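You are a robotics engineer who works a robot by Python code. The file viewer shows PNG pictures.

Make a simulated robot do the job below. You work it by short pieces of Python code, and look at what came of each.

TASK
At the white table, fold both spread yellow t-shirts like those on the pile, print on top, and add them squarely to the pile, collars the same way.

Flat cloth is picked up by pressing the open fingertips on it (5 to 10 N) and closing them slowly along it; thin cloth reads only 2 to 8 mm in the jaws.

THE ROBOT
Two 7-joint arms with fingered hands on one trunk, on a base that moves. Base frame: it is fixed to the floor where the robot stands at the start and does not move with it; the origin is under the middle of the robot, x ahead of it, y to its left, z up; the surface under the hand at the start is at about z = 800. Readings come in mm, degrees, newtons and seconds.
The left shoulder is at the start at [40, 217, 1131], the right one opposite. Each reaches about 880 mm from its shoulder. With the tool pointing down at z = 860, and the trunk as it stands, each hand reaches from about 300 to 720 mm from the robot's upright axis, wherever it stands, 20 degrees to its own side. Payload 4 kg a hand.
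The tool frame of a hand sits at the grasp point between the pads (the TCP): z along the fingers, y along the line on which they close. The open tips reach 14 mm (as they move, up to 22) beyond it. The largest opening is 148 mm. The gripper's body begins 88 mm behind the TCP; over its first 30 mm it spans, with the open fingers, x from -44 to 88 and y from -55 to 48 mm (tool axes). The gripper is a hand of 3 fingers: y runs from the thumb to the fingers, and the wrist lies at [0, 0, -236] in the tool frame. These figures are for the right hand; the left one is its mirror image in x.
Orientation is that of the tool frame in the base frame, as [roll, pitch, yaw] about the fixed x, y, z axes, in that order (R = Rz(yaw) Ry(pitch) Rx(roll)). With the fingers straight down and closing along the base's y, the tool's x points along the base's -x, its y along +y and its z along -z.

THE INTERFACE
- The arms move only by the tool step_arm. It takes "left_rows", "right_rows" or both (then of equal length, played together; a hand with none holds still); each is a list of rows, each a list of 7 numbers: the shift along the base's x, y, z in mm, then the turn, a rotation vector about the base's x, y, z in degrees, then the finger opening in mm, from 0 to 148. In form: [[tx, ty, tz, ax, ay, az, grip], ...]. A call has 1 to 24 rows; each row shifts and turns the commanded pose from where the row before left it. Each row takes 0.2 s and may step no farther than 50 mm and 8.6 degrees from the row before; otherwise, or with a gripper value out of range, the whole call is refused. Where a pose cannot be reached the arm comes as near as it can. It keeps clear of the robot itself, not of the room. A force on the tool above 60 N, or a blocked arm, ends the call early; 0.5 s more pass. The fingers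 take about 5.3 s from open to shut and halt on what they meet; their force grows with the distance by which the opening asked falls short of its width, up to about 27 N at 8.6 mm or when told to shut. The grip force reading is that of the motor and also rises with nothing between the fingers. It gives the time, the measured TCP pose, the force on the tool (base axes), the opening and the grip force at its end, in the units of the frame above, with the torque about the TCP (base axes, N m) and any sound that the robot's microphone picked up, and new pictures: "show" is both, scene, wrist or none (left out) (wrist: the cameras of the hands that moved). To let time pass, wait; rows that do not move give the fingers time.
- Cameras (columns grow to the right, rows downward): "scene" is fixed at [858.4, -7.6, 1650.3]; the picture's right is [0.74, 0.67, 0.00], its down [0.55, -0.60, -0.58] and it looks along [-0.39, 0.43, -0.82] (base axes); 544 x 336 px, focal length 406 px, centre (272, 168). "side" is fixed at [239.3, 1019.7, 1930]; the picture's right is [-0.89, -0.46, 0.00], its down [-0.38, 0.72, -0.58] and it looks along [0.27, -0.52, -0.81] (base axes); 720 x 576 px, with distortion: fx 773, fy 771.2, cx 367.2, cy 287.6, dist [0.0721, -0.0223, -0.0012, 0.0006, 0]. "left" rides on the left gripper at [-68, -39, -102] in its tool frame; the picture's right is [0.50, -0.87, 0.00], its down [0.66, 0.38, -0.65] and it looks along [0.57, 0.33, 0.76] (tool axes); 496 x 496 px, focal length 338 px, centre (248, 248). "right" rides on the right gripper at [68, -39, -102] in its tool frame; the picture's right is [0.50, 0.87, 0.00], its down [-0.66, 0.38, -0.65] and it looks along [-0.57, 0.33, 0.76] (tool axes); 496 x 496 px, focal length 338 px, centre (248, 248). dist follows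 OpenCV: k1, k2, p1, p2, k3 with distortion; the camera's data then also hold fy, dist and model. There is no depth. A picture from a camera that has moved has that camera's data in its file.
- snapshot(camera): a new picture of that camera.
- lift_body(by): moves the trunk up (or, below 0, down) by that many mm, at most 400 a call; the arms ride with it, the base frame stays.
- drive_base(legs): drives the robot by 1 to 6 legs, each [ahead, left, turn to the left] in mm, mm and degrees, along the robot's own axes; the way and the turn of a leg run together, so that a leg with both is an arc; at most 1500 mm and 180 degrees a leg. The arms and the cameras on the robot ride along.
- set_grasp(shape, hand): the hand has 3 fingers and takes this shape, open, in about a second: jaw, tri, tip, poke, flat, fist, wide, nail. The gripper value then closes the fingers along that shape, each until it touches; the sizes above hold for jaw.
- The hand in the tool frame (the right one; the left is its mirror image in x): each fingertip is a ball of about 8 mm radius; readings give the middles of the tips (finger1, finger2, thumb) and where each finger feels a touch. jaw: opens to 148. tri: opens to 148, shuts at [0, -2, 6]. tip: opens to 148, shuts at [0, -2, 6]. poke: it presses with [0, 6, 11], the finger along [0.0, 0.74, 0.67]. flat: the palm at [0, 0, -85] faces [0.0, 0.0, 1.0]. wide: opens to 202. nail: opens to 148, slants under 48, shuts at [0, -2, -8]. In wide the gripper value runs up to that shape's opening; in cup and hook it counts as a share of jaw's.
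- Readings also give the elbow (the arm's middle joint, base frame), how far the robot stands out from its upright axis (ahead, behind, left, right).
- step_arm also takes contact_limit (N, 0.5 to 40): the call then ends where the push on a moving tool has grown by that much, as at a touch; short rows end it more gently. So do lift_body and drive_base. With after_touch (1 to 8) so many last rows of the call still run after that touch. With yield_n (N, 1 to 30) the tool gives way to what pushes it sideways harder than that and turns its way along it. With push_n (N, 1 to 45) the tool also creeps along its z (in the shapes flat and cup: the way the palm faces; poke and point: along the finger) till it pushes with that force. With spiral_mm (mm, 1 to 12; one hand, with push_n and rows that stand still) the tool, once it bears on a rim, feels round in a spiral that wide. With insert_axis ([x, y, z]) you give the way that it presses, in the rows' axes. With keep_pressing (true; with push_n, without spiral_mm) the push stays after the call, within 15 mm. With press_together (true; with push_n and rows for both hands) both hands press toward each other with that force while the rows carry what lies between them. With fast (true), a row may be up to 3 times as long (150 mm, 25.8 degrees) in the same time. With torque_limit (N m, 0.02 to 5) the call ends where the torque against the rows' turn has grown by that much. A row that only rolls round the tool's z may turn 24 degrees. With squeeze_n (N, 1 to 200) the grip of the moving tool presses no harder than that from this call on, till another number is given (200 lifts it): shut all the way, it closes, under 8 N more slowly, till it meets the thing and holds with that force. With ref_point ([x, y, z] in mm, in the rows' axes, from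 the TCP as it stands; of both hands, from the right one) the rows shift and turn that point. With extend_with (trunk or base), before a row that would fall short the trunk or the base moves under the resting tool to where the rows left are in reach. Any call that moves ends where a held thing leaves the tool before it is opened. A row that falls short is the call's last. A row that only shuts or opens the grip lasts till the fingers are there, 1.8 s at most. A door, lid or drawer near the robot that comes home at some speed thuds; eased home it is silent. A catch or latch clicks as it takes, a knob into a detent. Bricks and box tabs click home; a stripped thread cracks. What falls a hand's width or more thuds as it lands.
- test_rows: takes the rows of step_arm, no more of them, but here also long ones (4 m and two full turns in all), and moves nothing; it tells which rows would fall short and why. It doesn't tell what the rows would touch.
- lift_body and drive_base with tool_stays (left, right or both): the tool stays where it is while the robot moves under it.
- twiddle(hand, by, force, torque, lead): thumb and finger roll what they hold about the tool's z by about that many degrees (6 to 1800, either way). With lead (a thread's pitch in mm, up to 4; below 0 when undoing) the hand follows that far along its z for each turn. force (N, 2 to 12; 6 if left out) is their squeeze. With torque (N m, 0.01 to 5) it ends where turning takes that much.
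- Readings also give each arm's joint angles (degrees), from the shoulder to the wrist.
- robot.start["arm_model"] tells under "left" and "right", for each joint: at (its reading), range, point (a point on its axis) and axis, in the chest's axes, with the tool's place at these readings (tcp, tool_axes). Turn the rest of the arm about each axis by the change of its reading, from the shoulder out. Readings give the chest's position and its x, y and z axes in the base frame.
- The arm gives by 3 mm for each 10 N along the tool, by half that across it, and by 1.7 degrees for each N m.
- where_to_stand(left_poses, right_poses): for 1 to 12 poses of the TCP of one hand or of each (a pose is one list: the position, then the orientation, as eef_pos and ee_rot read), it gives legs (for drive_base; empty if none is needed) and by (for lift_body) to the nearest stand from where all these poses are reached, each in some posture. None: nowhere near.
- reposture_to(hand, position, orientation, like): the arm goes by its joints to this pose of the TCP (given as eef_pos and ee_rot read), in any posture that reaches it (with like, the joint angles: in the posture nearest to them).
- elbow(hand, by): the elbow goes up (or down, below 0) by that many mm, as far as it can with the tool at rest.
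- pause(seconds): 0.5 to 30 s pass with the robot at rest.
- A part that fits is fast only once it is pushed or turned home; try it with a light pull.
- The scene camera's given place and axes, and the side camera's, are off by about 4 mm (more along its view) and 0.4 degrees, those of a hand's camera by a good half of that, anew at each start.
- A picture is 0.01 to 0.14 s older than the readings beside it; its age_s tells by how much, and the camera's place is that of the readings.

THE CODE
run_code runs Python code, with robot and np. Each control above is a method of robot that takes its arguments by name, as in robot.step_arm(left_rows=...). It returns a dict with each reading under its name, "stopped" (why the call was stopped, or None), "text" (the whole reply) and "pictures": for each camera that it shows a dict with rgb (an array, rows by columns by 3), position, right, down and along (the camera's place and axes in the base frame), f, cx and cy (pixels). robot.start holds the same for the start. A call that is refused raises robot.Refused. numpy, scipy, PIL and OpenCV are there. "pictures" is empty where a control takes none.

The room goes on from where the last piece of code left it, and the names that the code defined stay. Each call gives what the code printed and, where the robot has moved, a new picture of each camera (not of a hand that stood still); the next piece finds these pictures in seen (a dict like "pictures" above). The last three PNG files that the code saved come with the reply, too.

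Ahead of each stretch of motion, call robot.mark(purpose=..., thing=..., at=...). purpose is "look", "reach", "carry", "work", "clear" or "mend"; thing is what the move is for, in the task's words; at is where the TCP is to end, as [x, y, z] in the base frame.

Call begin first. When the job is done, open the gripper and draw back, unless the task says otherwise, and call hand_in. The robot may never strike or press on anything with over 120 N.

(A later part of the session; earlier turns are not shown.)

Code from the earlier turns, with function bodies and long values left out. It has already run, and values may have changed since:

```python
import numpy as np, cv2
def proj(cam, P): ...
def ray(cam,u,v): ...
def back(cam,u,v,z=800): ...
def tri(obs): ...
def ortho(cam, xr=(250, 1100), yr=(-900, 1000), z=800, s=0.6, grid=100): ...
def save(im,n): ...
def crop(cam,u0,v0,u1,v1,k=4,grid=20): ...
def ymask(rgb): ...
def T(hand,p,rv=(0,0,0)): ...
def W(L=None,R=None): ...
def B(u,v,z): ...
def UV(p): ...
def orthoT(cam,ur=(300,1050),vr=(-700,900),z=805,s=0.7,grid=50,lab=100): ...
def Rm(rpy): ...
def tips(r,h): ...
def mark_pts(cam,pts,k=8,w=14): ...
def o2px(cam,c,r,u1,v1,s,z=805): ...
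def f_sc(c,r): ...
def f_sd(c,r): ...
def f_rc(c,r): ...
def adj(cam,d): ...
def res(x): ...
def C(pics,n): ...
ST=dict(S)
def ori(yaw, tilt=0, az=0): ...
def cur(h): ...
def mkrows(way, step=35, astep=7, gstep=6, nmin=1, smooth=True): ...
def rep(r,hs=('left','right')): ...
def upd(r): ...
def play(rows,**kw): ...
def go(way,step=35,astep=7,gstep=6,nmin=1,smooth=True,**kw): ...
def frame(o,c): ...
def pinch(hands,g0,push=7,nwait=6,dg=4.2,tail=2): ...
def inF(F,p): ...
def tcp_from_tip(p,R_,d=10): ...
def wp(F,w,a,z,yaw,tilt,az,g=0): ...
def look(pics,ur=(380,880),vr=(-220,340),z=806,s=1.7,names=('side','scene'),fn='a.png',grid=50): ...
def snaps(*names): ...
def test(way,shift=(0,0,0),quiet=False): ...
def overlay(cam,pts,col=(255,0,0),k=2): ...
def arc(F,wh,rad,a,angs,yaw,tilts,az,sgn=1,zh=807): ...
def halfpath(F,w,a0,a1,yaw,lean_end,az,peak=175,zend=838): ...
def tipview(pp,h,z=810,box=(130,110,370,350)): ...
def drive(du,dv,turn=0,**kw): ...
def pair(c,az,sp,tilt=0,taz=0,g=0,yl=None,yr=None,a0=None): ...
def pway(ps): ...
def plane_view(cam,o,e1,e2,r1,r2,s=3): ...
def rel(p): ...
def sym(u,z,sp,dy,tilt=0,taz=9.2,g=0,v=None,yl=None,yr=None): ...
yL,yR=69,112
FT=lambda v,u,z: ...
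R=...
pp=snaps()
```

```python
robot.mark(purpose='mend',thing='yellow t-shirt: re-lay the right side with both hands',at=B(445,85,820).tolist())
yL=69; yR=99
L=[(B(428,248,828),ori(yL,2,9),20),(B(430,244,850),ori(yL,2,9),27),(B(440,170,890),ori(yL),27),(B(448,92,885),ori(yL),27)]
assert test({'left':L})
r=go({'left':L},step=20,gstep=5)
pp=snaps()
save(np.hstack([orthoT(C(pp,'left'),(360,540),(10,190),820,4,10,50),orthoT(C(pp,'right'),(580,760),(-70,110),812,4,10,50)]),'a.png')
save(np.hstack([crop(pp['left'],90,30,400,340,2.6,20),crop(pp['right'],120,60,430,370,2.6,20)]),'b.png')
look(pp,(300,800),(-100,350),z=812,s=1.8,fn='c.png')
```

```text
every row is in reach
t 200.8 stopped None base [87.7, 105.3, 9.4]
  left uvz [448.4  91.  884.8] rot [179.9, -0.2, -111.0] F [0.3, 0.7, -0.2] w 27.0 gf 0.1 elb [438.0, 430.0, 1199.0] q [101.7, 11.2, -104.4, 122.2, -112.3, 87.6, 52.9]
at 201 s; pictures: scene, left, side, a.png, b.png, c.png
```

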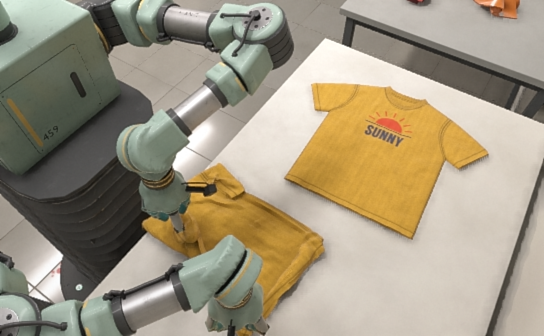

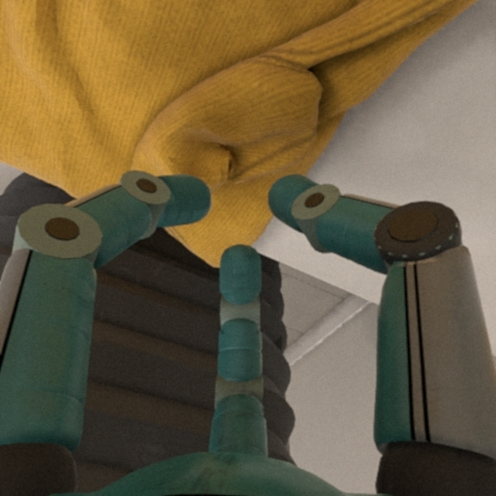

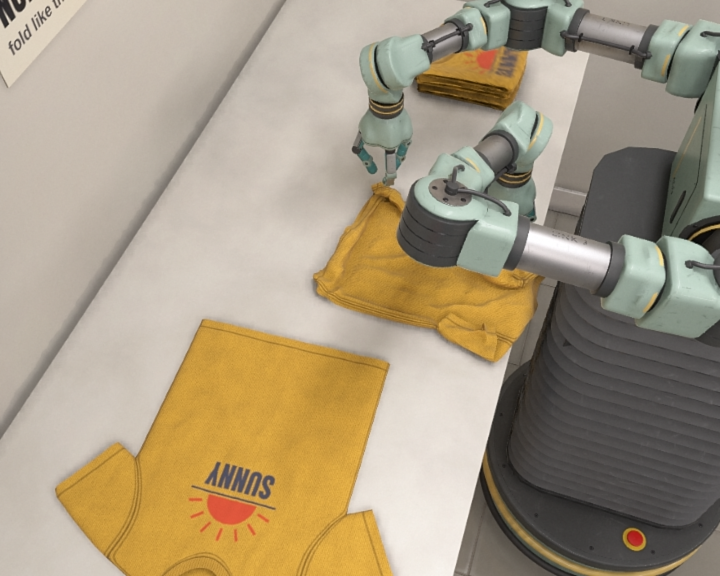

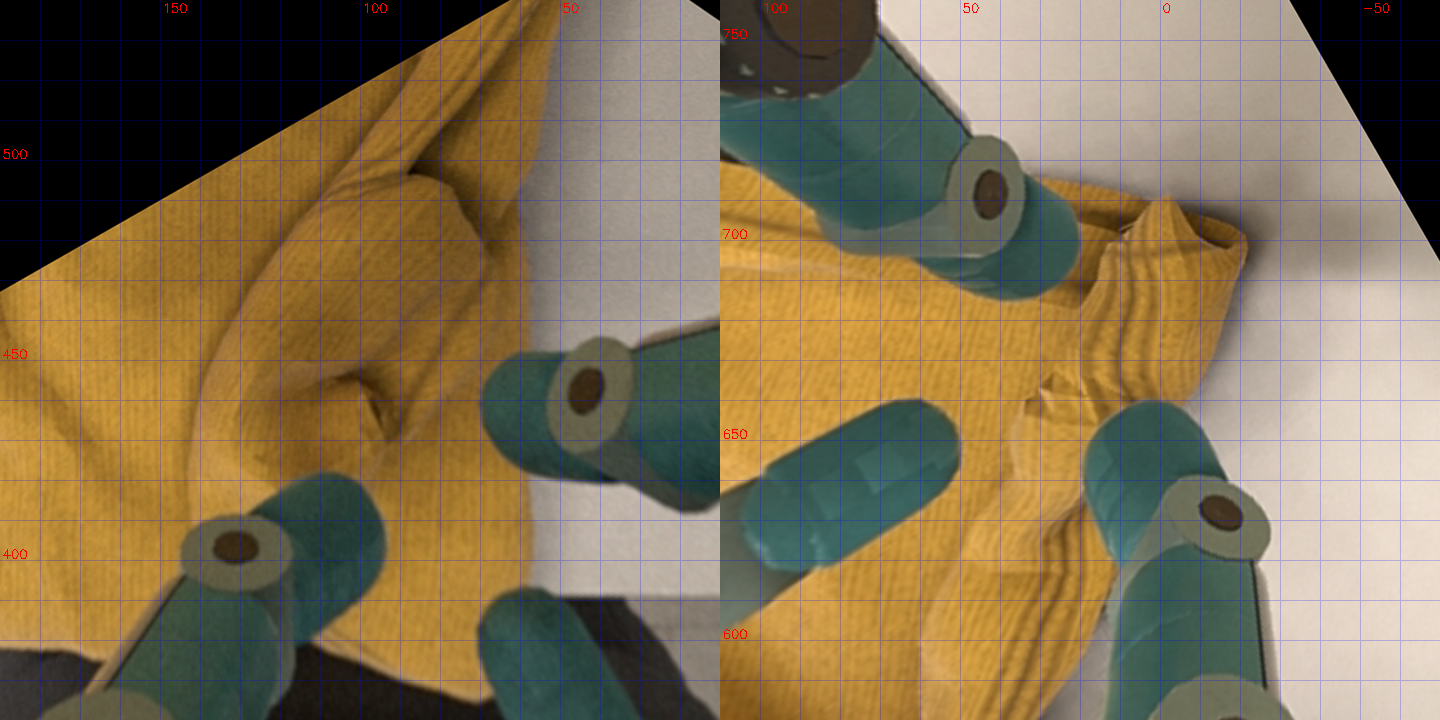

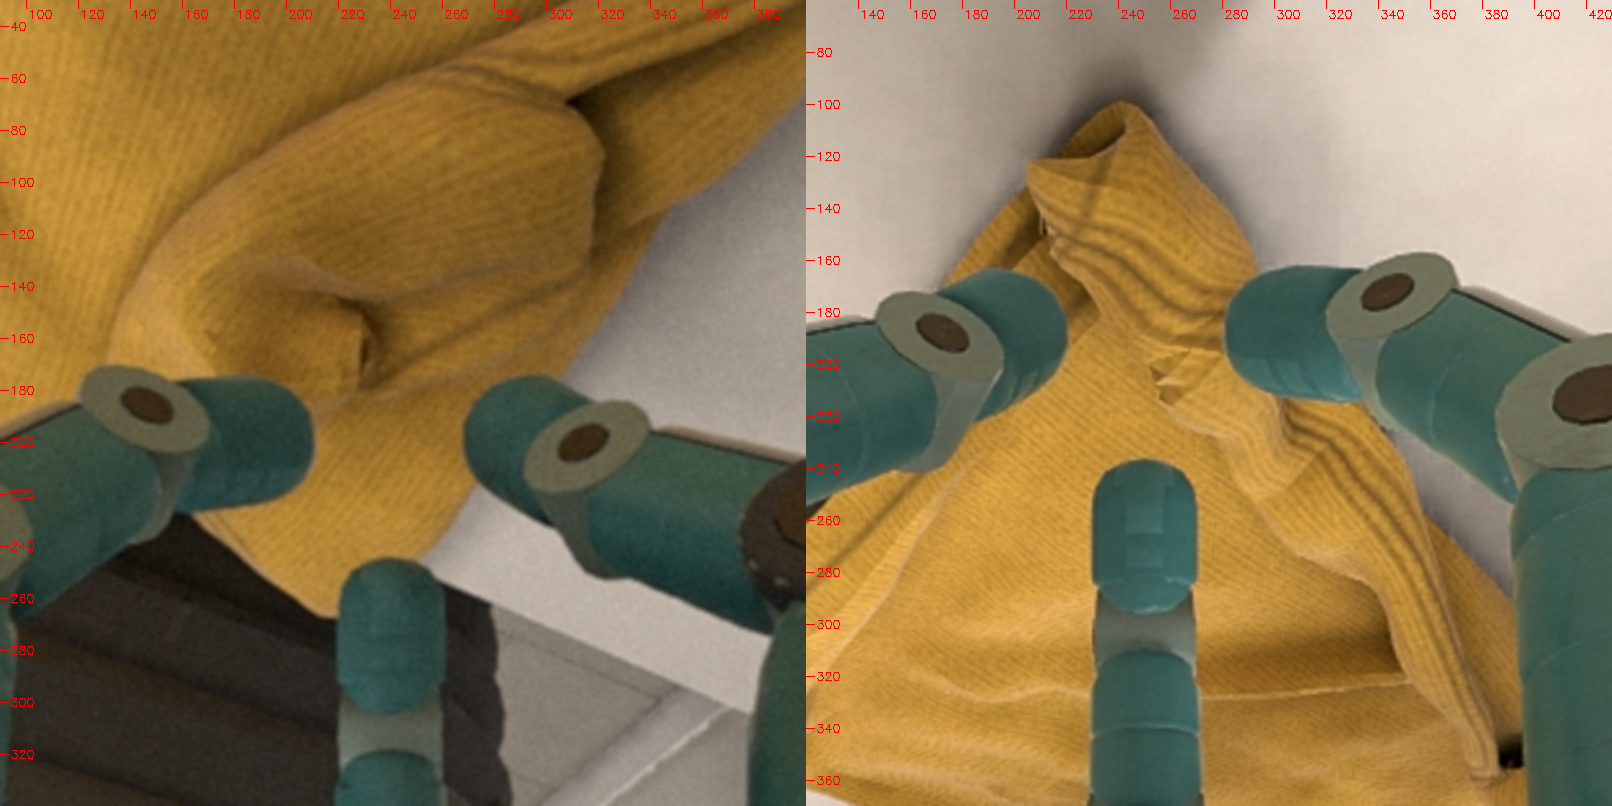

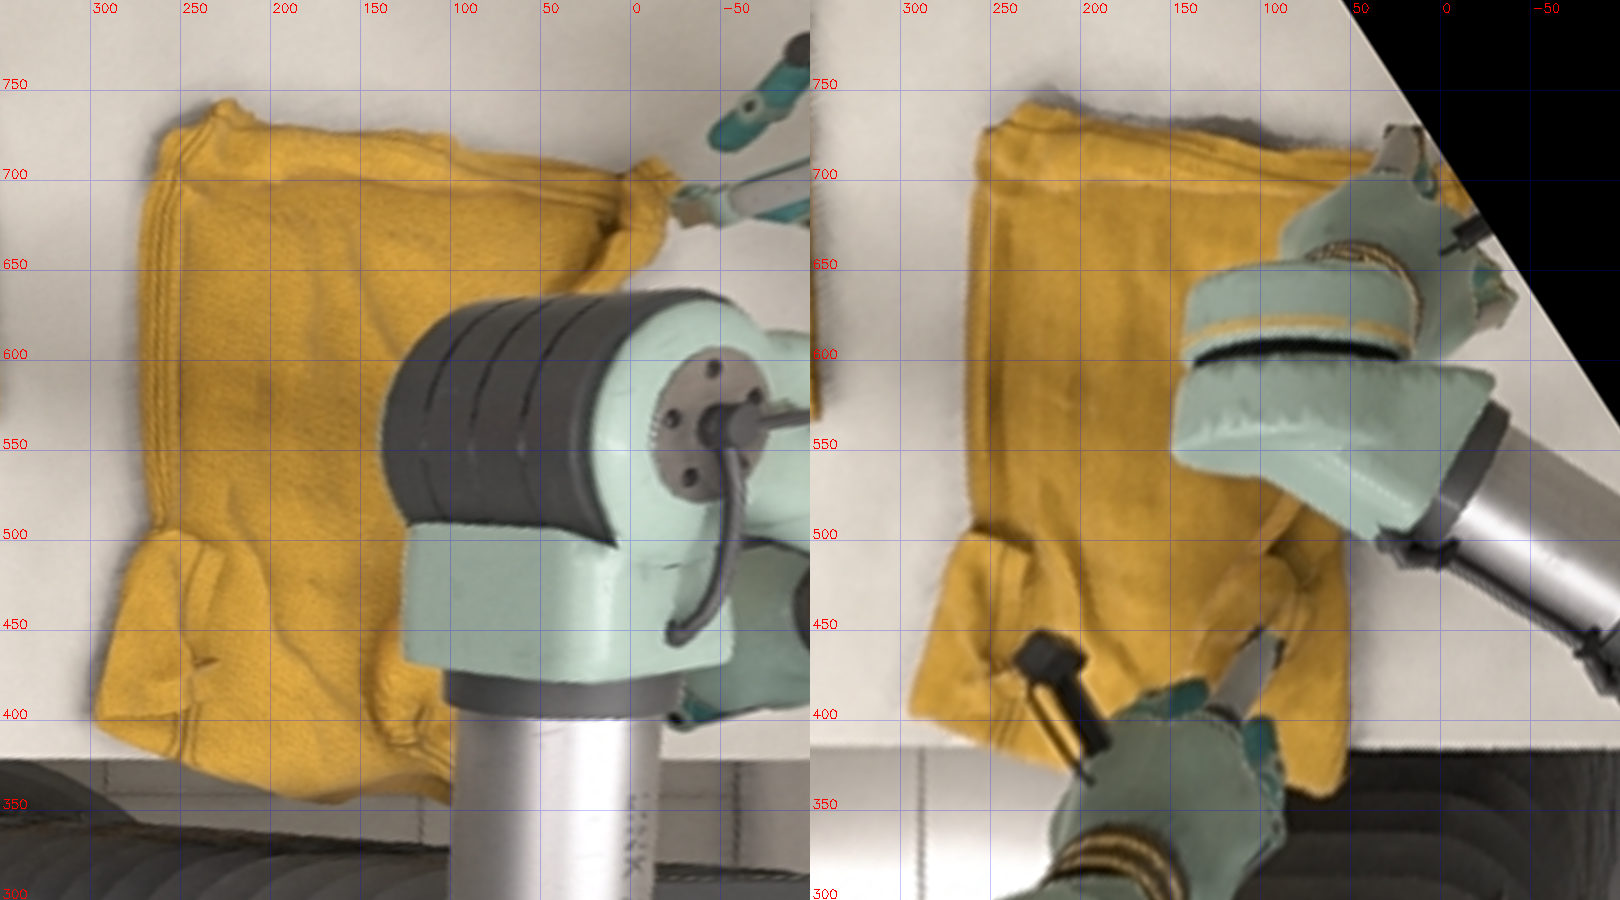

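```python
import inspect
pp=snaps()
save(pp['side']['rgb'],'s.png')
look(pp,ur=(300,800),vr=(-100,340),z=808,s=2.0,names=('side','scene'),fn='a.png')
save(np.hstack([overlay(C(pp,'left'),list(tips(ST,'left')*[1,1,0]+[0,0,815]),k=2),overlay(C(pp,'right'),list(tips(ST,'right')*[1,1,0]+[0,0,810]),k=2)]),'b.png')
rep(ST)
```

```text
t 200.8 stopped None base [87.7, 105.3, 9.4]
  left uvz [448.4  91.  884.8] rot [179.9, -0.2, -111.0] F [0.3, 0.7, -0.2] w 27.0 gf 0.1 elb [438.0, 430.0, 1199.0] q [101.7, 11.2, -104.4, 122.2, -112.3, 87.6, 52.9]
  right uvz [ 6.843e+02 -8.000e-01  8.780e+02] rot [179.9, 0.2, -80.9] F [-0.3, -0.4, 0.0] w 27.5 gf 0.0 elb [527.0, -132.0, 1101.0] q [84.1, 19.4, -82.3, 75.7, 121.4, -115.2, -85.7]
at 201 s; pictures: s.png, a.png, b.png
```

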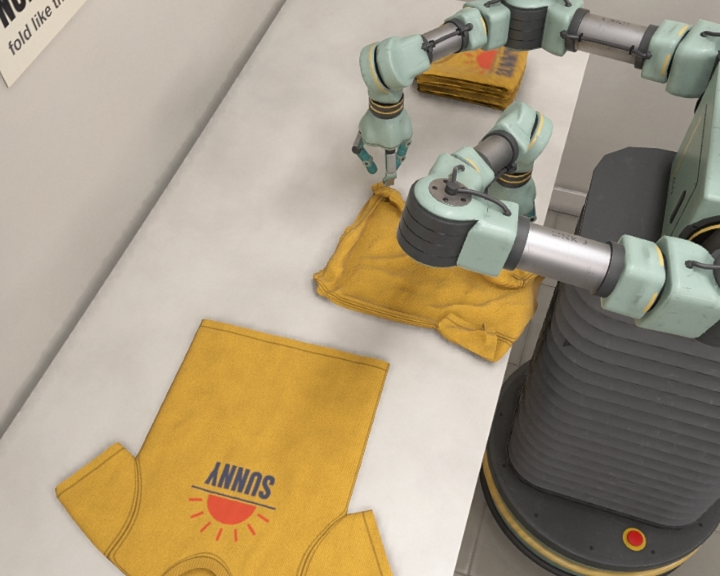

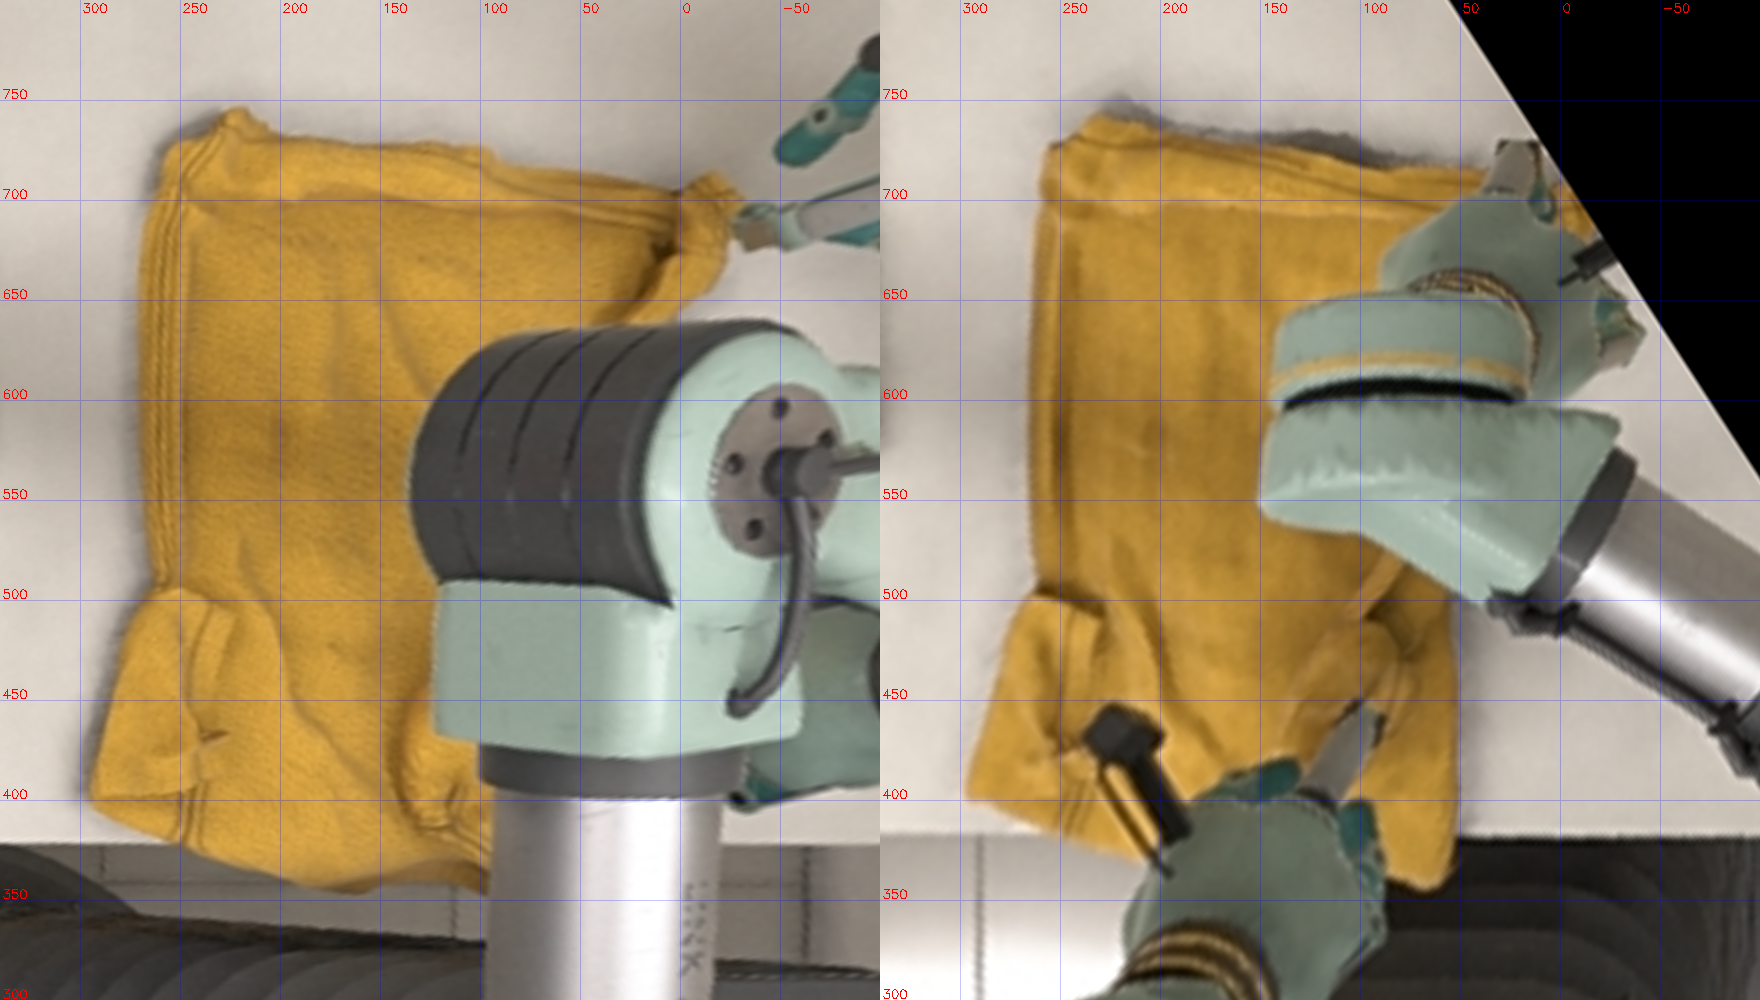

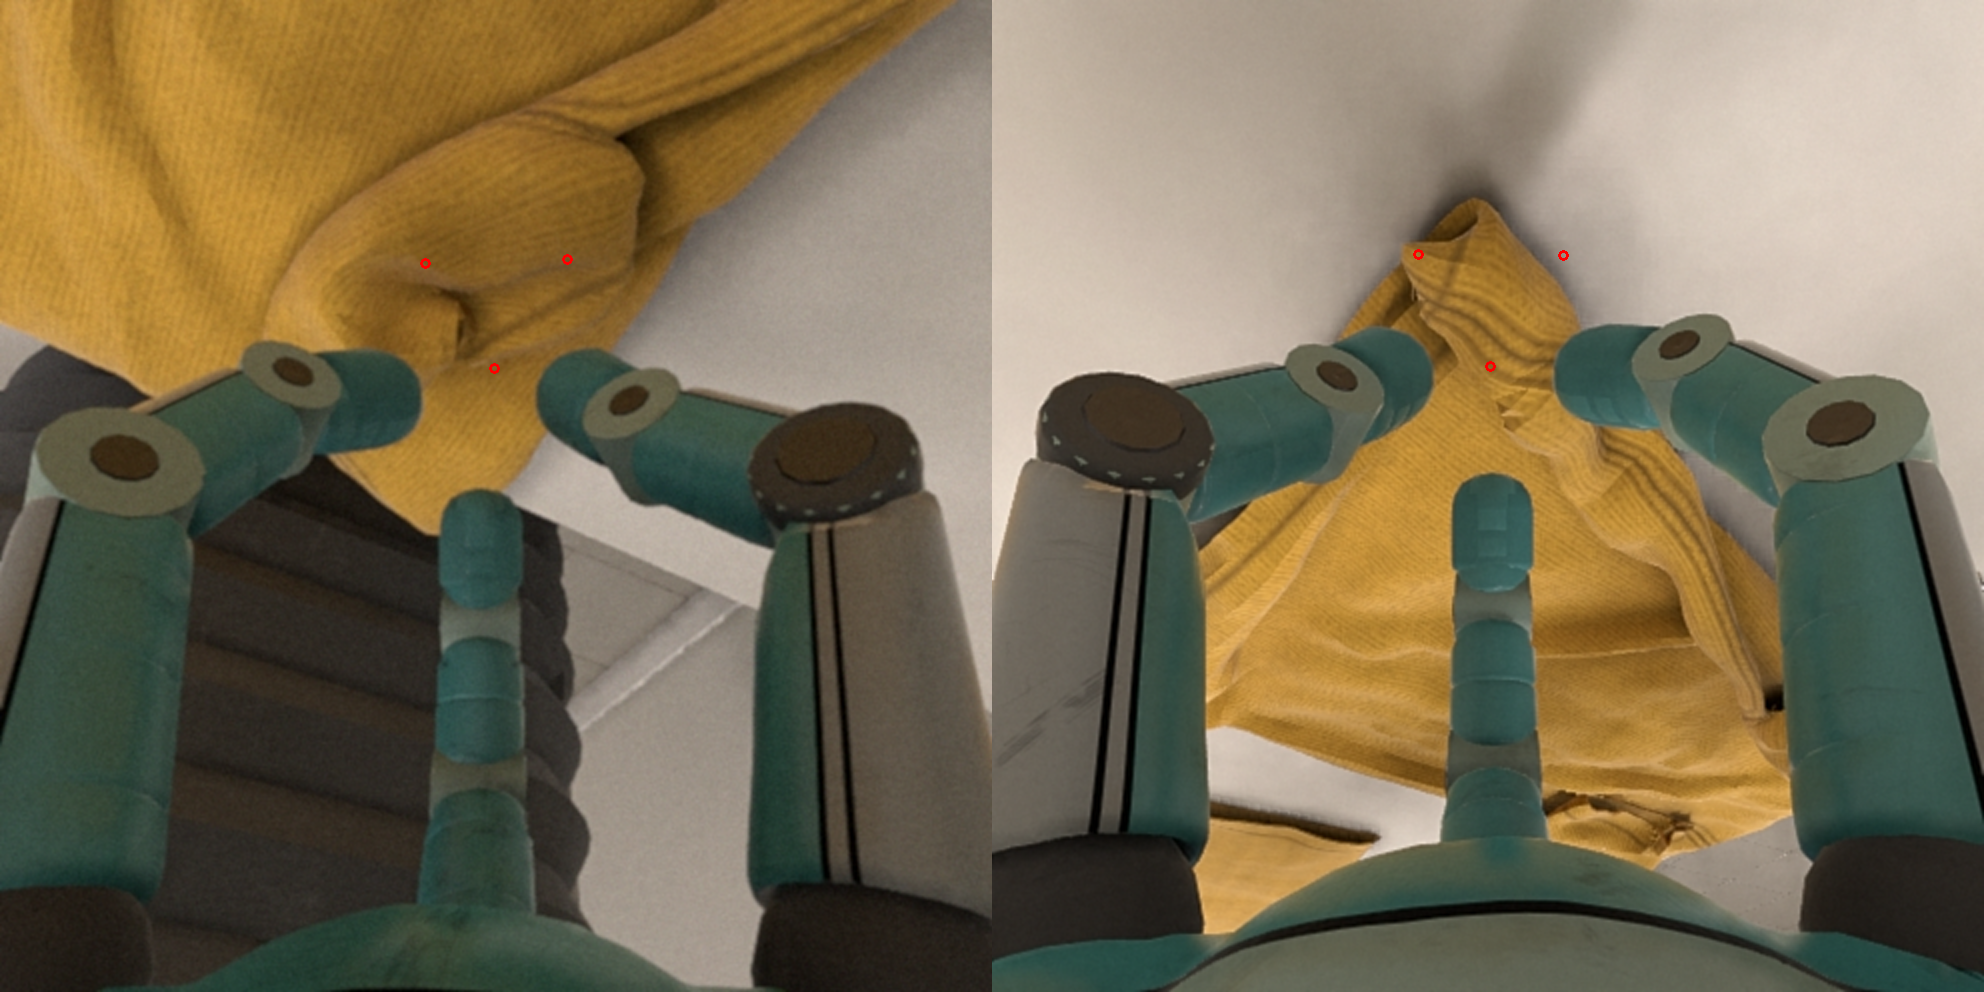

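```python
a=orthoT(C(pp,'left'),(350,650),(0,250),z=820,s=3.2,grid=25,lab=25)
b=orthoT(C(pp,'right'),(460,760),(-50,200),z=814,s=3.2,grid=25,lab=25)
save(np.hstack([a,b]),'a.png')
print(UV(tips(ST,'left')[0]),UV(tips(ST,'left')[1]),UV(tips(ST,'left')[2]))
print(UV(tips(ST,'right')[0]),UV(tips(ST,'right')[1]),UV(tips(ST,'right')[2]))
print(UV(pp['left']['position']),UV(pp['right']['position']))
save(np.hstack([cv2.resize(pp['left']['rgb'][0:300,100:400],None,fx=3,fy=3,interpolation=cv2.INTER_CUBIC),cv2.resize(pp['right']['rgb'][80:380,150:450],None,fx=3,fy=3,interpolation=cv2.INTER_CUBIC)]),'b.png')
```

```text
[447.65493579 111.75989358 879.05798097] [429.76171112  81.21505443 879.18172456] [466.72999101  80.52293312 878.46252364]
[673.8287928  -19.77353718 871.95187462] [673.59511518  18.1263466  872.18469314] [706.56185214  -1.23194923 872.3597258 ]
[517.28223759 130.27208708 986.6       ] [723.71375237 -69.40096996 979.1       ]
at 201 s; pictures: a.png, b.png
```

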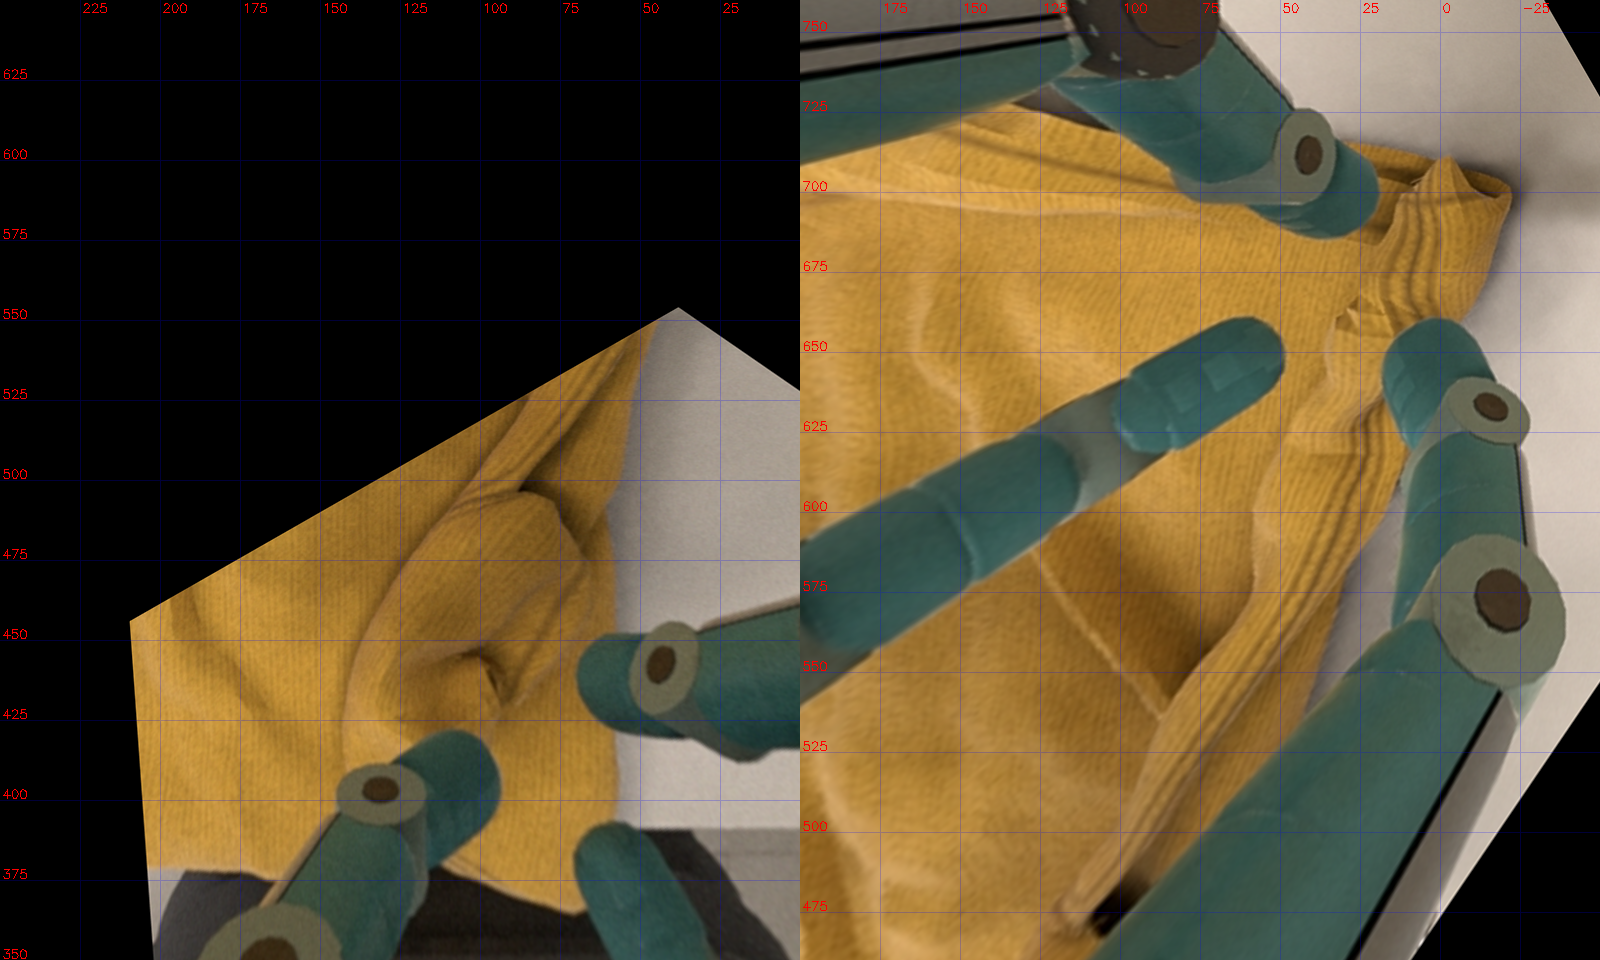

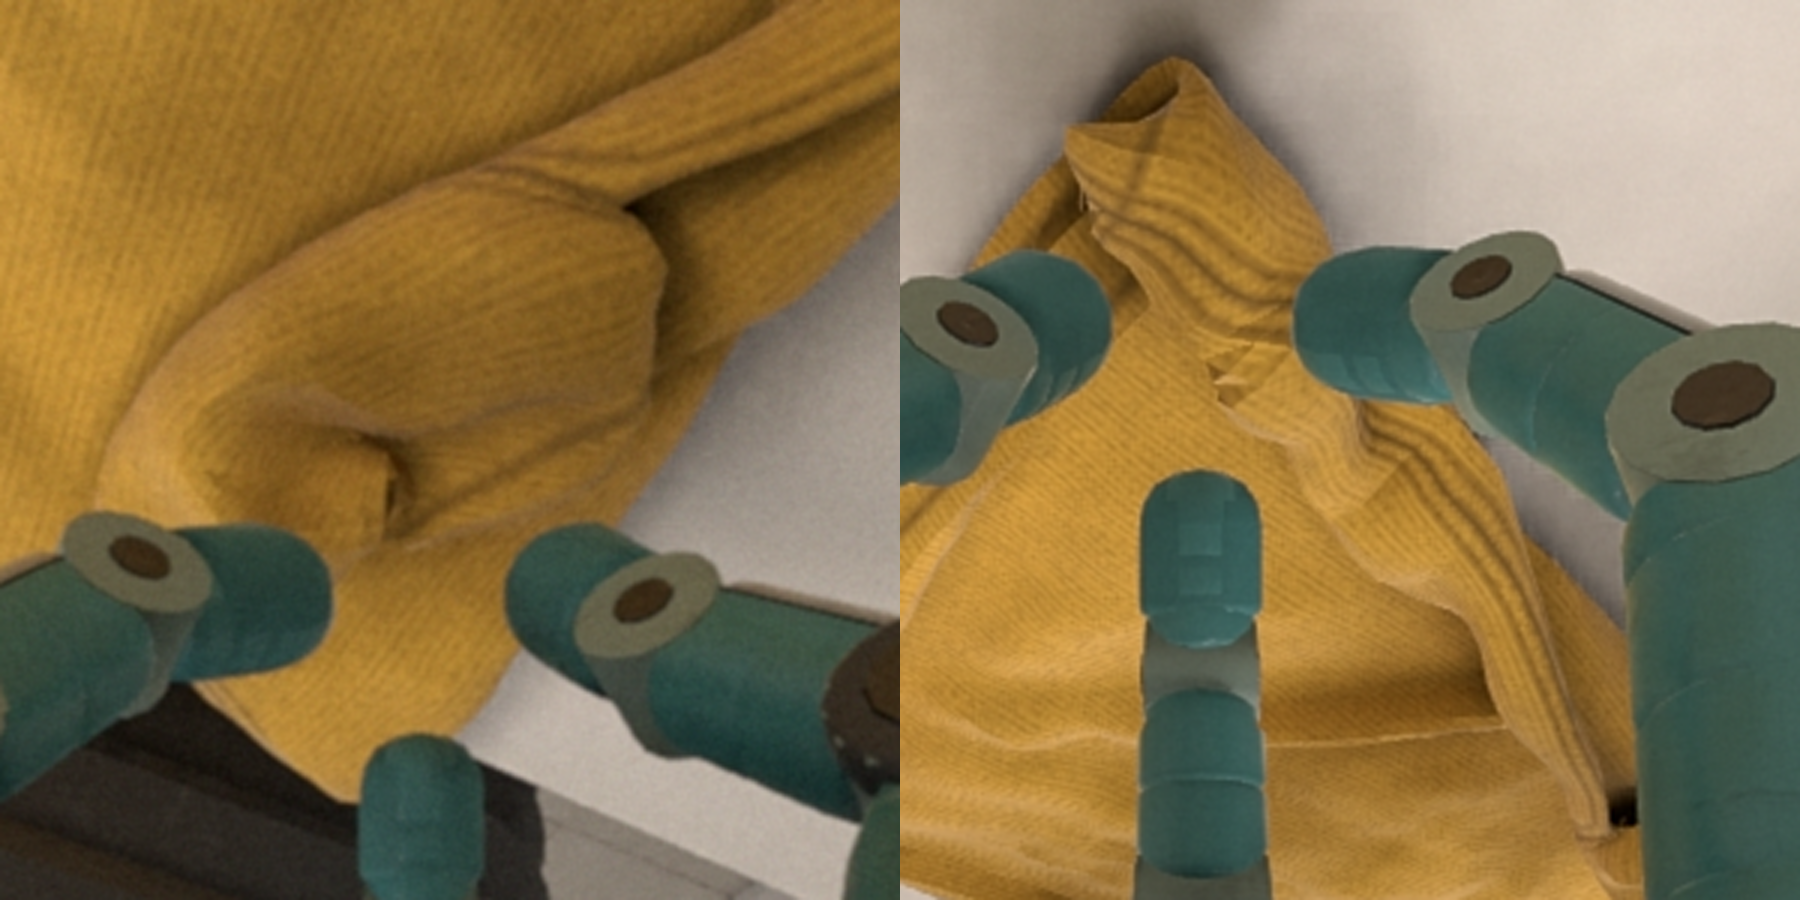

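```python
robot.mark(purpose='mend',thing='yellow t-shirt (right side fold)',at=[float(x) for x in B(450,92,815)])
way={'left':[(B(450,92,830),ori(yL),27.5)],'right':[(B(685,-2,830),ori(yR),25)]}
assert test(way,quiet=True)
go(way,step=25)
pp=snaps('left','right')
save(np.hstack([tipview(pp,'left',z=812,box=(100,100,400,380)),tipview(pp,'right',z=808,box=(100,100,400,380))]),'b.png')
```

```text
t 202.3 stopped None base [87.7, 105.3, 9.4]
  left uvz [449.7  91.9 830. ] rot [-179.9, 0.2, -111.0] F [0.3, 0.6, 0.6] w 27.0 gf 0.0 elb [444.0, 424.0, 1160.0] q [95.9, 10.0, -109.6, 121.0, -119.5, 84.7, 55.7]
  right uvz [685.3  -2.1 830.1] rot [-179.9, -0.2, -80.9] F [-0.3, 0.5, 0.4] w 24.7 gf 0.0 elb [523.0, -130.0, 1068.0] q [78.9, 18.9, -81.8, 74.4, 114.5, -111.4, -88.6]
at 202 s; pictures: scene, right, left, side, b.png
```

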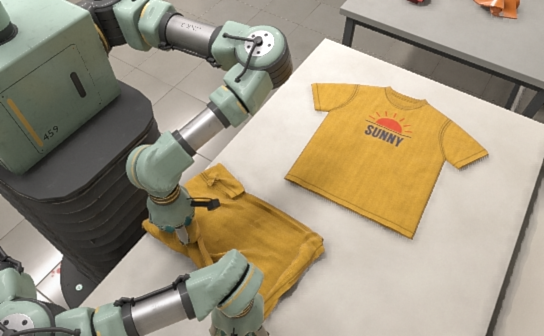

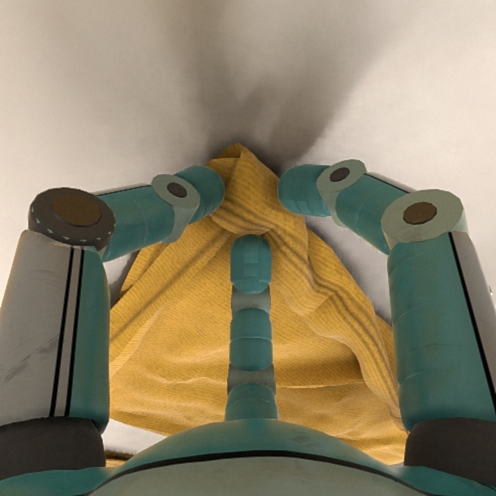

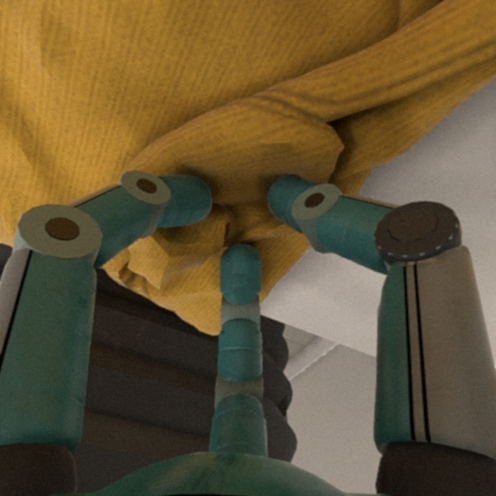

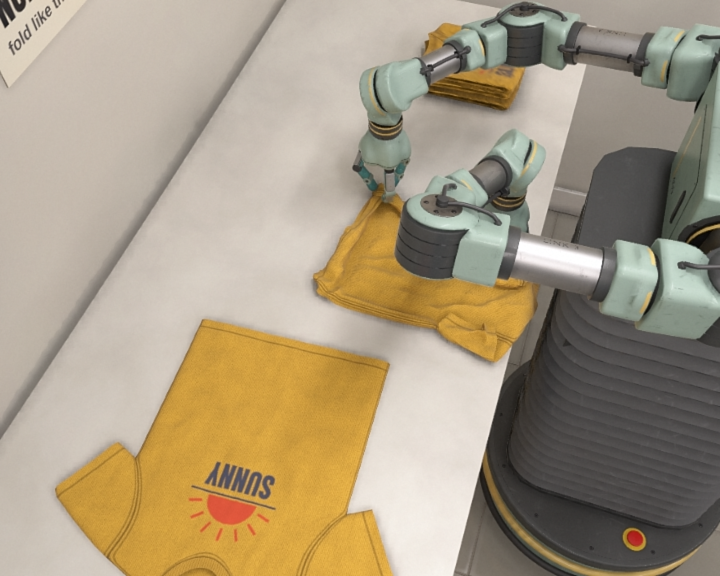

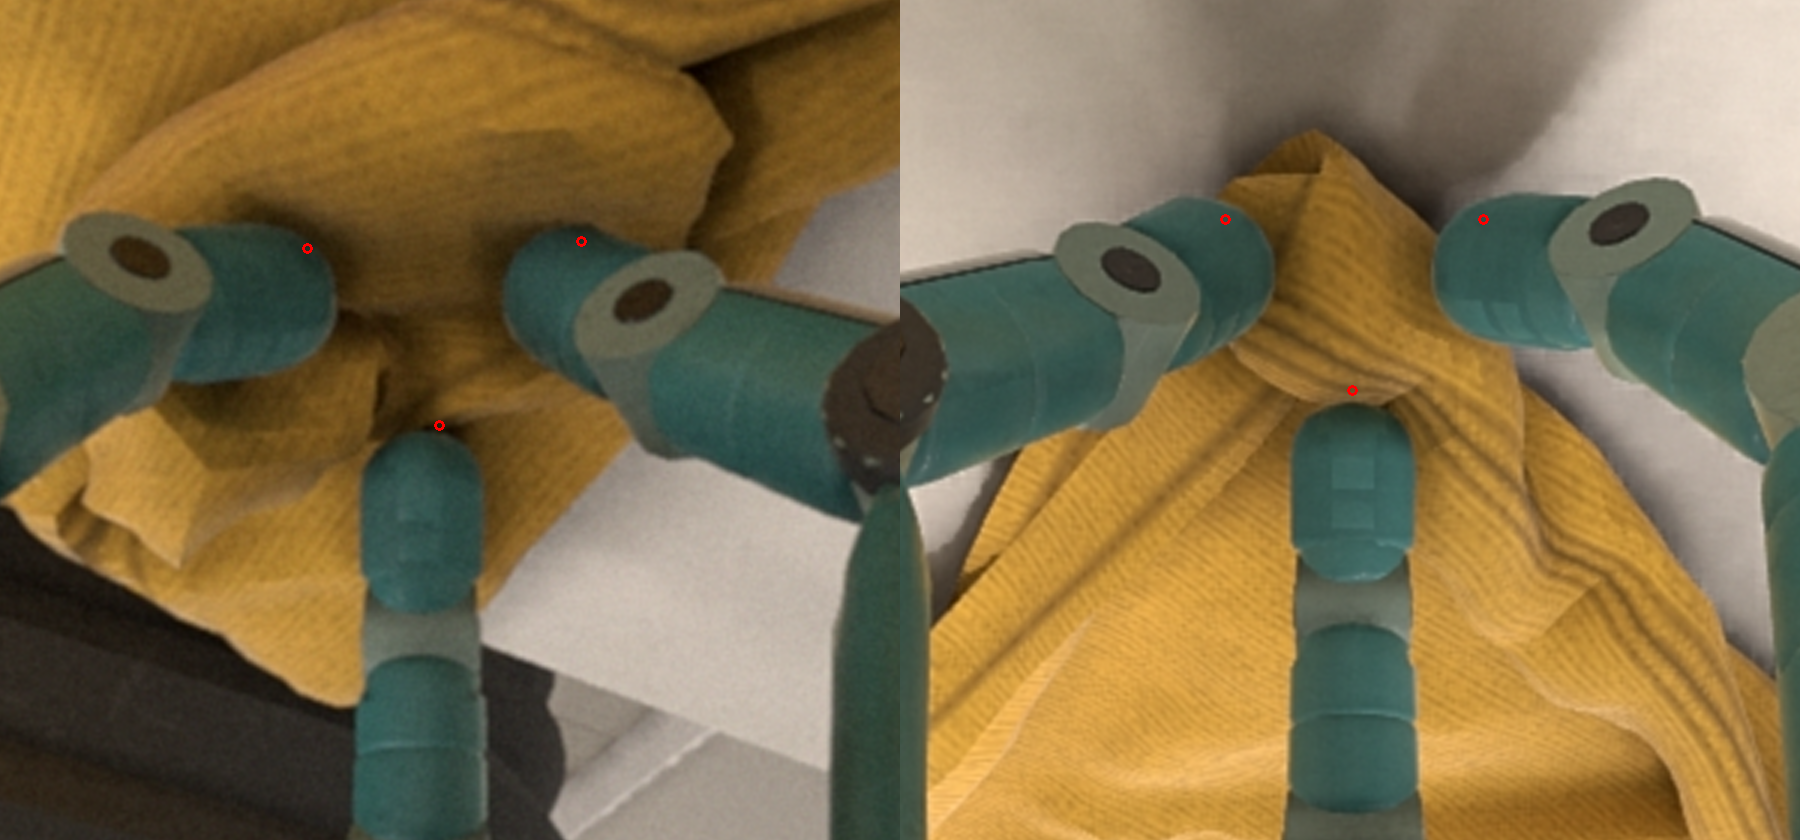

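```python
def pinch2(g0s,push=7,nwait=5,n=6,tail=2):
    rows={h+'_rows':[[0,0,0,0,0,0,float(g)] for g in [g0]*nwait+list(np.linspace(g0,0,n+1)[1:])+[0]*tail] for h,g0 in g0s.items()}
    r=play(rows,push_n=push); rep(r,g0s.keys()); return r
r=pinch2({'left':27.5,'right':25},push=6,nwait=5)
pp=snaps('left','right')
save(np.hstack([tipview(pp,'left',z=812,box=(100,100,400,380)),tipview(pp,'right',z=808,box=(100,100,400,380))]),'b.png')
```

```text
t 207.0 stopped None base [87.7, 105.3, 9.4]
  left uvz [449.9  92.8 817.1] rot [-179.9, 0.3, -111.0] F [0.0, 1.0, 5.2] w 14.8 gf 26.4 elb [445.0, 424.0, 1151.0] q [94.5, 9.9, -110.8, 120.3, -121.1, 84.0, 56.0]
  right uvz [ 6.857e+02 -8.000e-01  8.140e+02] rot [-179.6, -0.1, -80.9] F [1.1, 1.0, 5.9] w 16.3 gf 27.1 elb [521.0, -127.0, 1057.0] q [77.0, 18.5, -81.5, 73.5, 111.9, -109.8, -90.0]
at 207 s; pictures: scene, right, left, side, b.png
```

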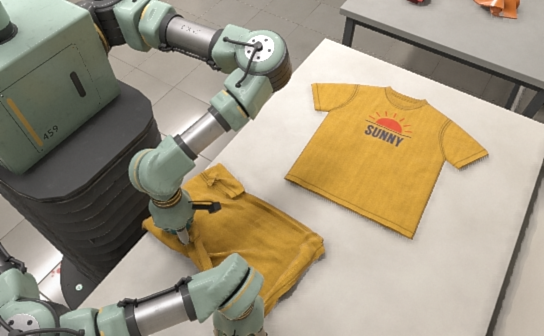

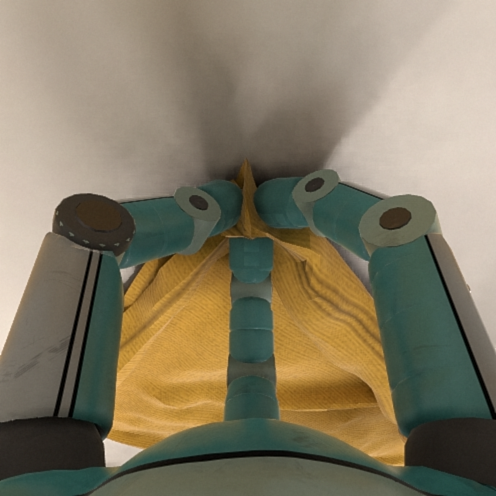

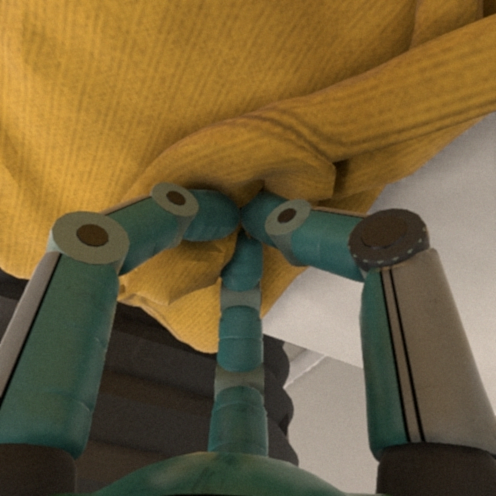

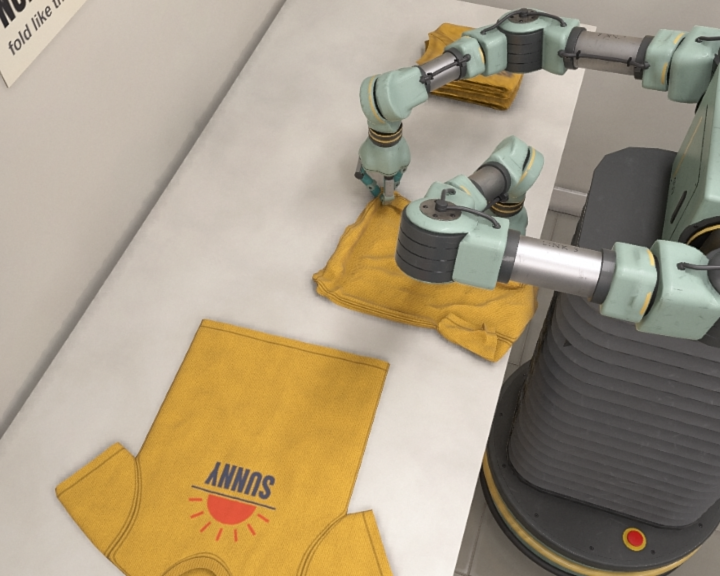

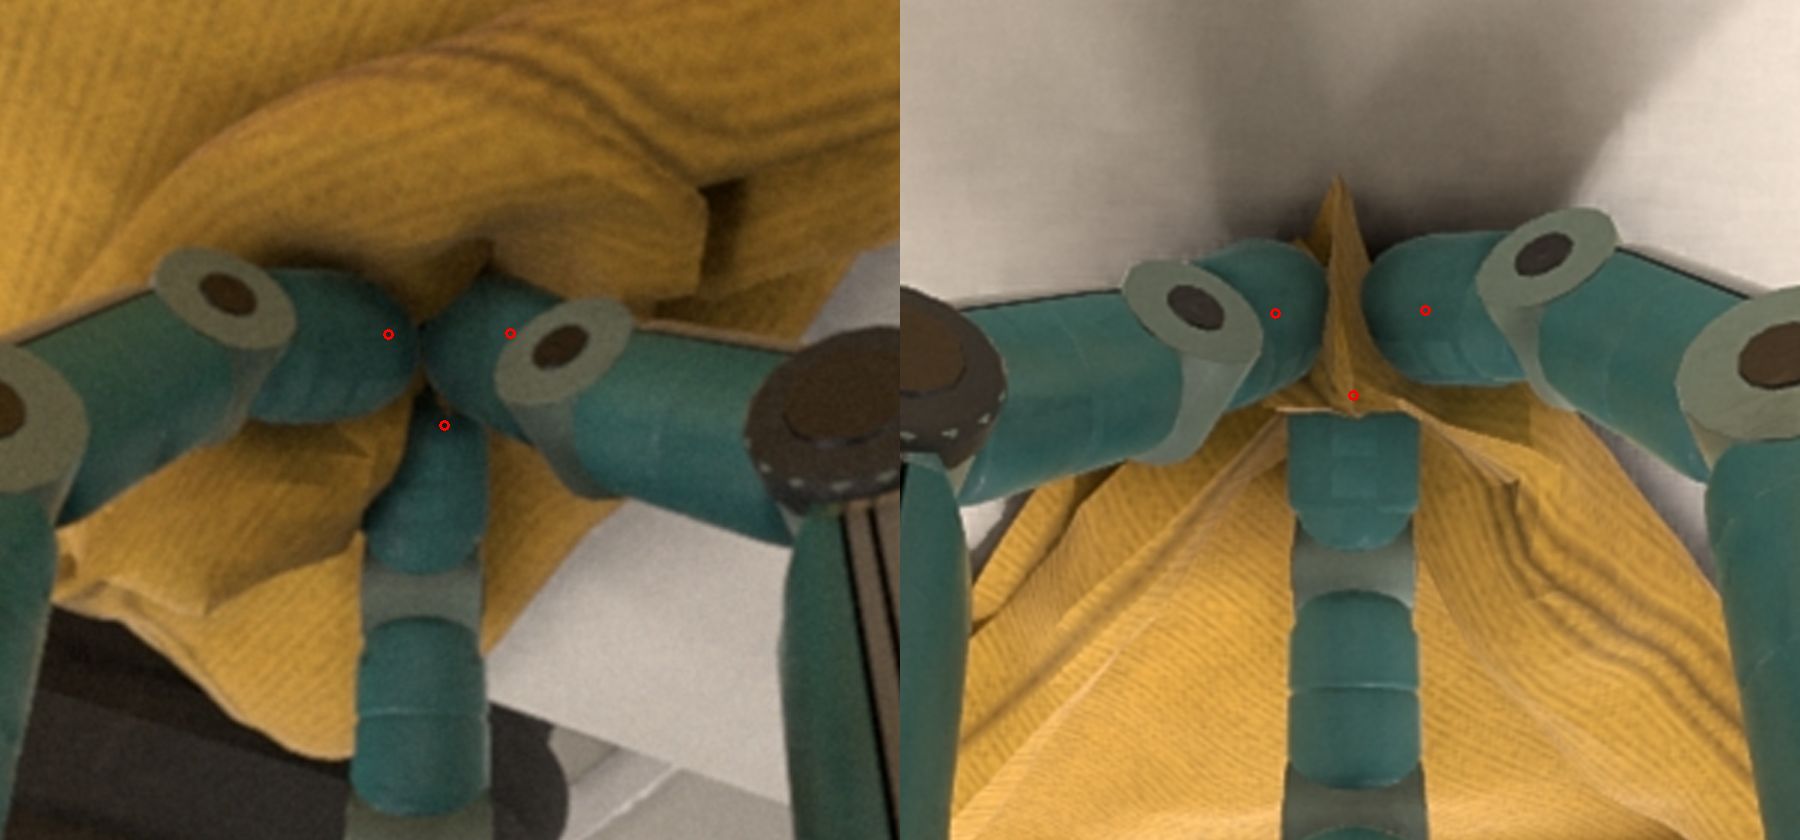

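```python
FT=lambda v,u,z: B(u,v,z)
robot.mark(purpose='mend',thing='yellow t-shirt (right side fold)',at=[float(x) for x in B(452,15,922)])
way={'left':[wp(FT,88,450,835,yL,0,0),wp(FT,60,451,880,yL,0,0),wp(FT,15,452,908,yL,0,0)],
     'right':[wp(FT,-1,690,818,yR,0,0),wp(FT,2,705,835,yR,0,0),wp(FT,8,718,846,yR,0,0)]}
assert test(way,quiet=True)
go(way,step=18)
pp=snaps()
look(pp,ur=(300,800),vr=(-100,340),z=808,s=2.0,names=('side','scene'),fn='a.png')
save(np.hstack([cv2.resize(pp[h]['rgb'],None,fx=1.8,fy=1.8,interpolation=cv2.INTER_CUBIC) for h in ('left','right')]),'b.png')
```

```text
t 209.2 stopped None base [87.7, 105.3, 9.4]
  left uvz [452.1  14.3 914.9] rot [179.8, -0.1, -111.0] F [1.2, 0.4, -0.4] w 14.6 gf 27.2 elb [448.0, 359.0, 1213.0] q [103.5, 0.1, -99.7, 110.1, -107.4, 91.3, 50.0]
  right uvz [718.1   7.  853.4] rot [179.5, 0.1, -81.4] F [-0.8, 0.1, -0.8] w 16.3 gf 27.3 elb [527.0, -94.0, 1084.0] q [81.5, 13.4, -80.1, 61.6, 116.7, -113.9, -94.3]
at 209 s; pictures: scene, right, left, side, a.png, b.png
```

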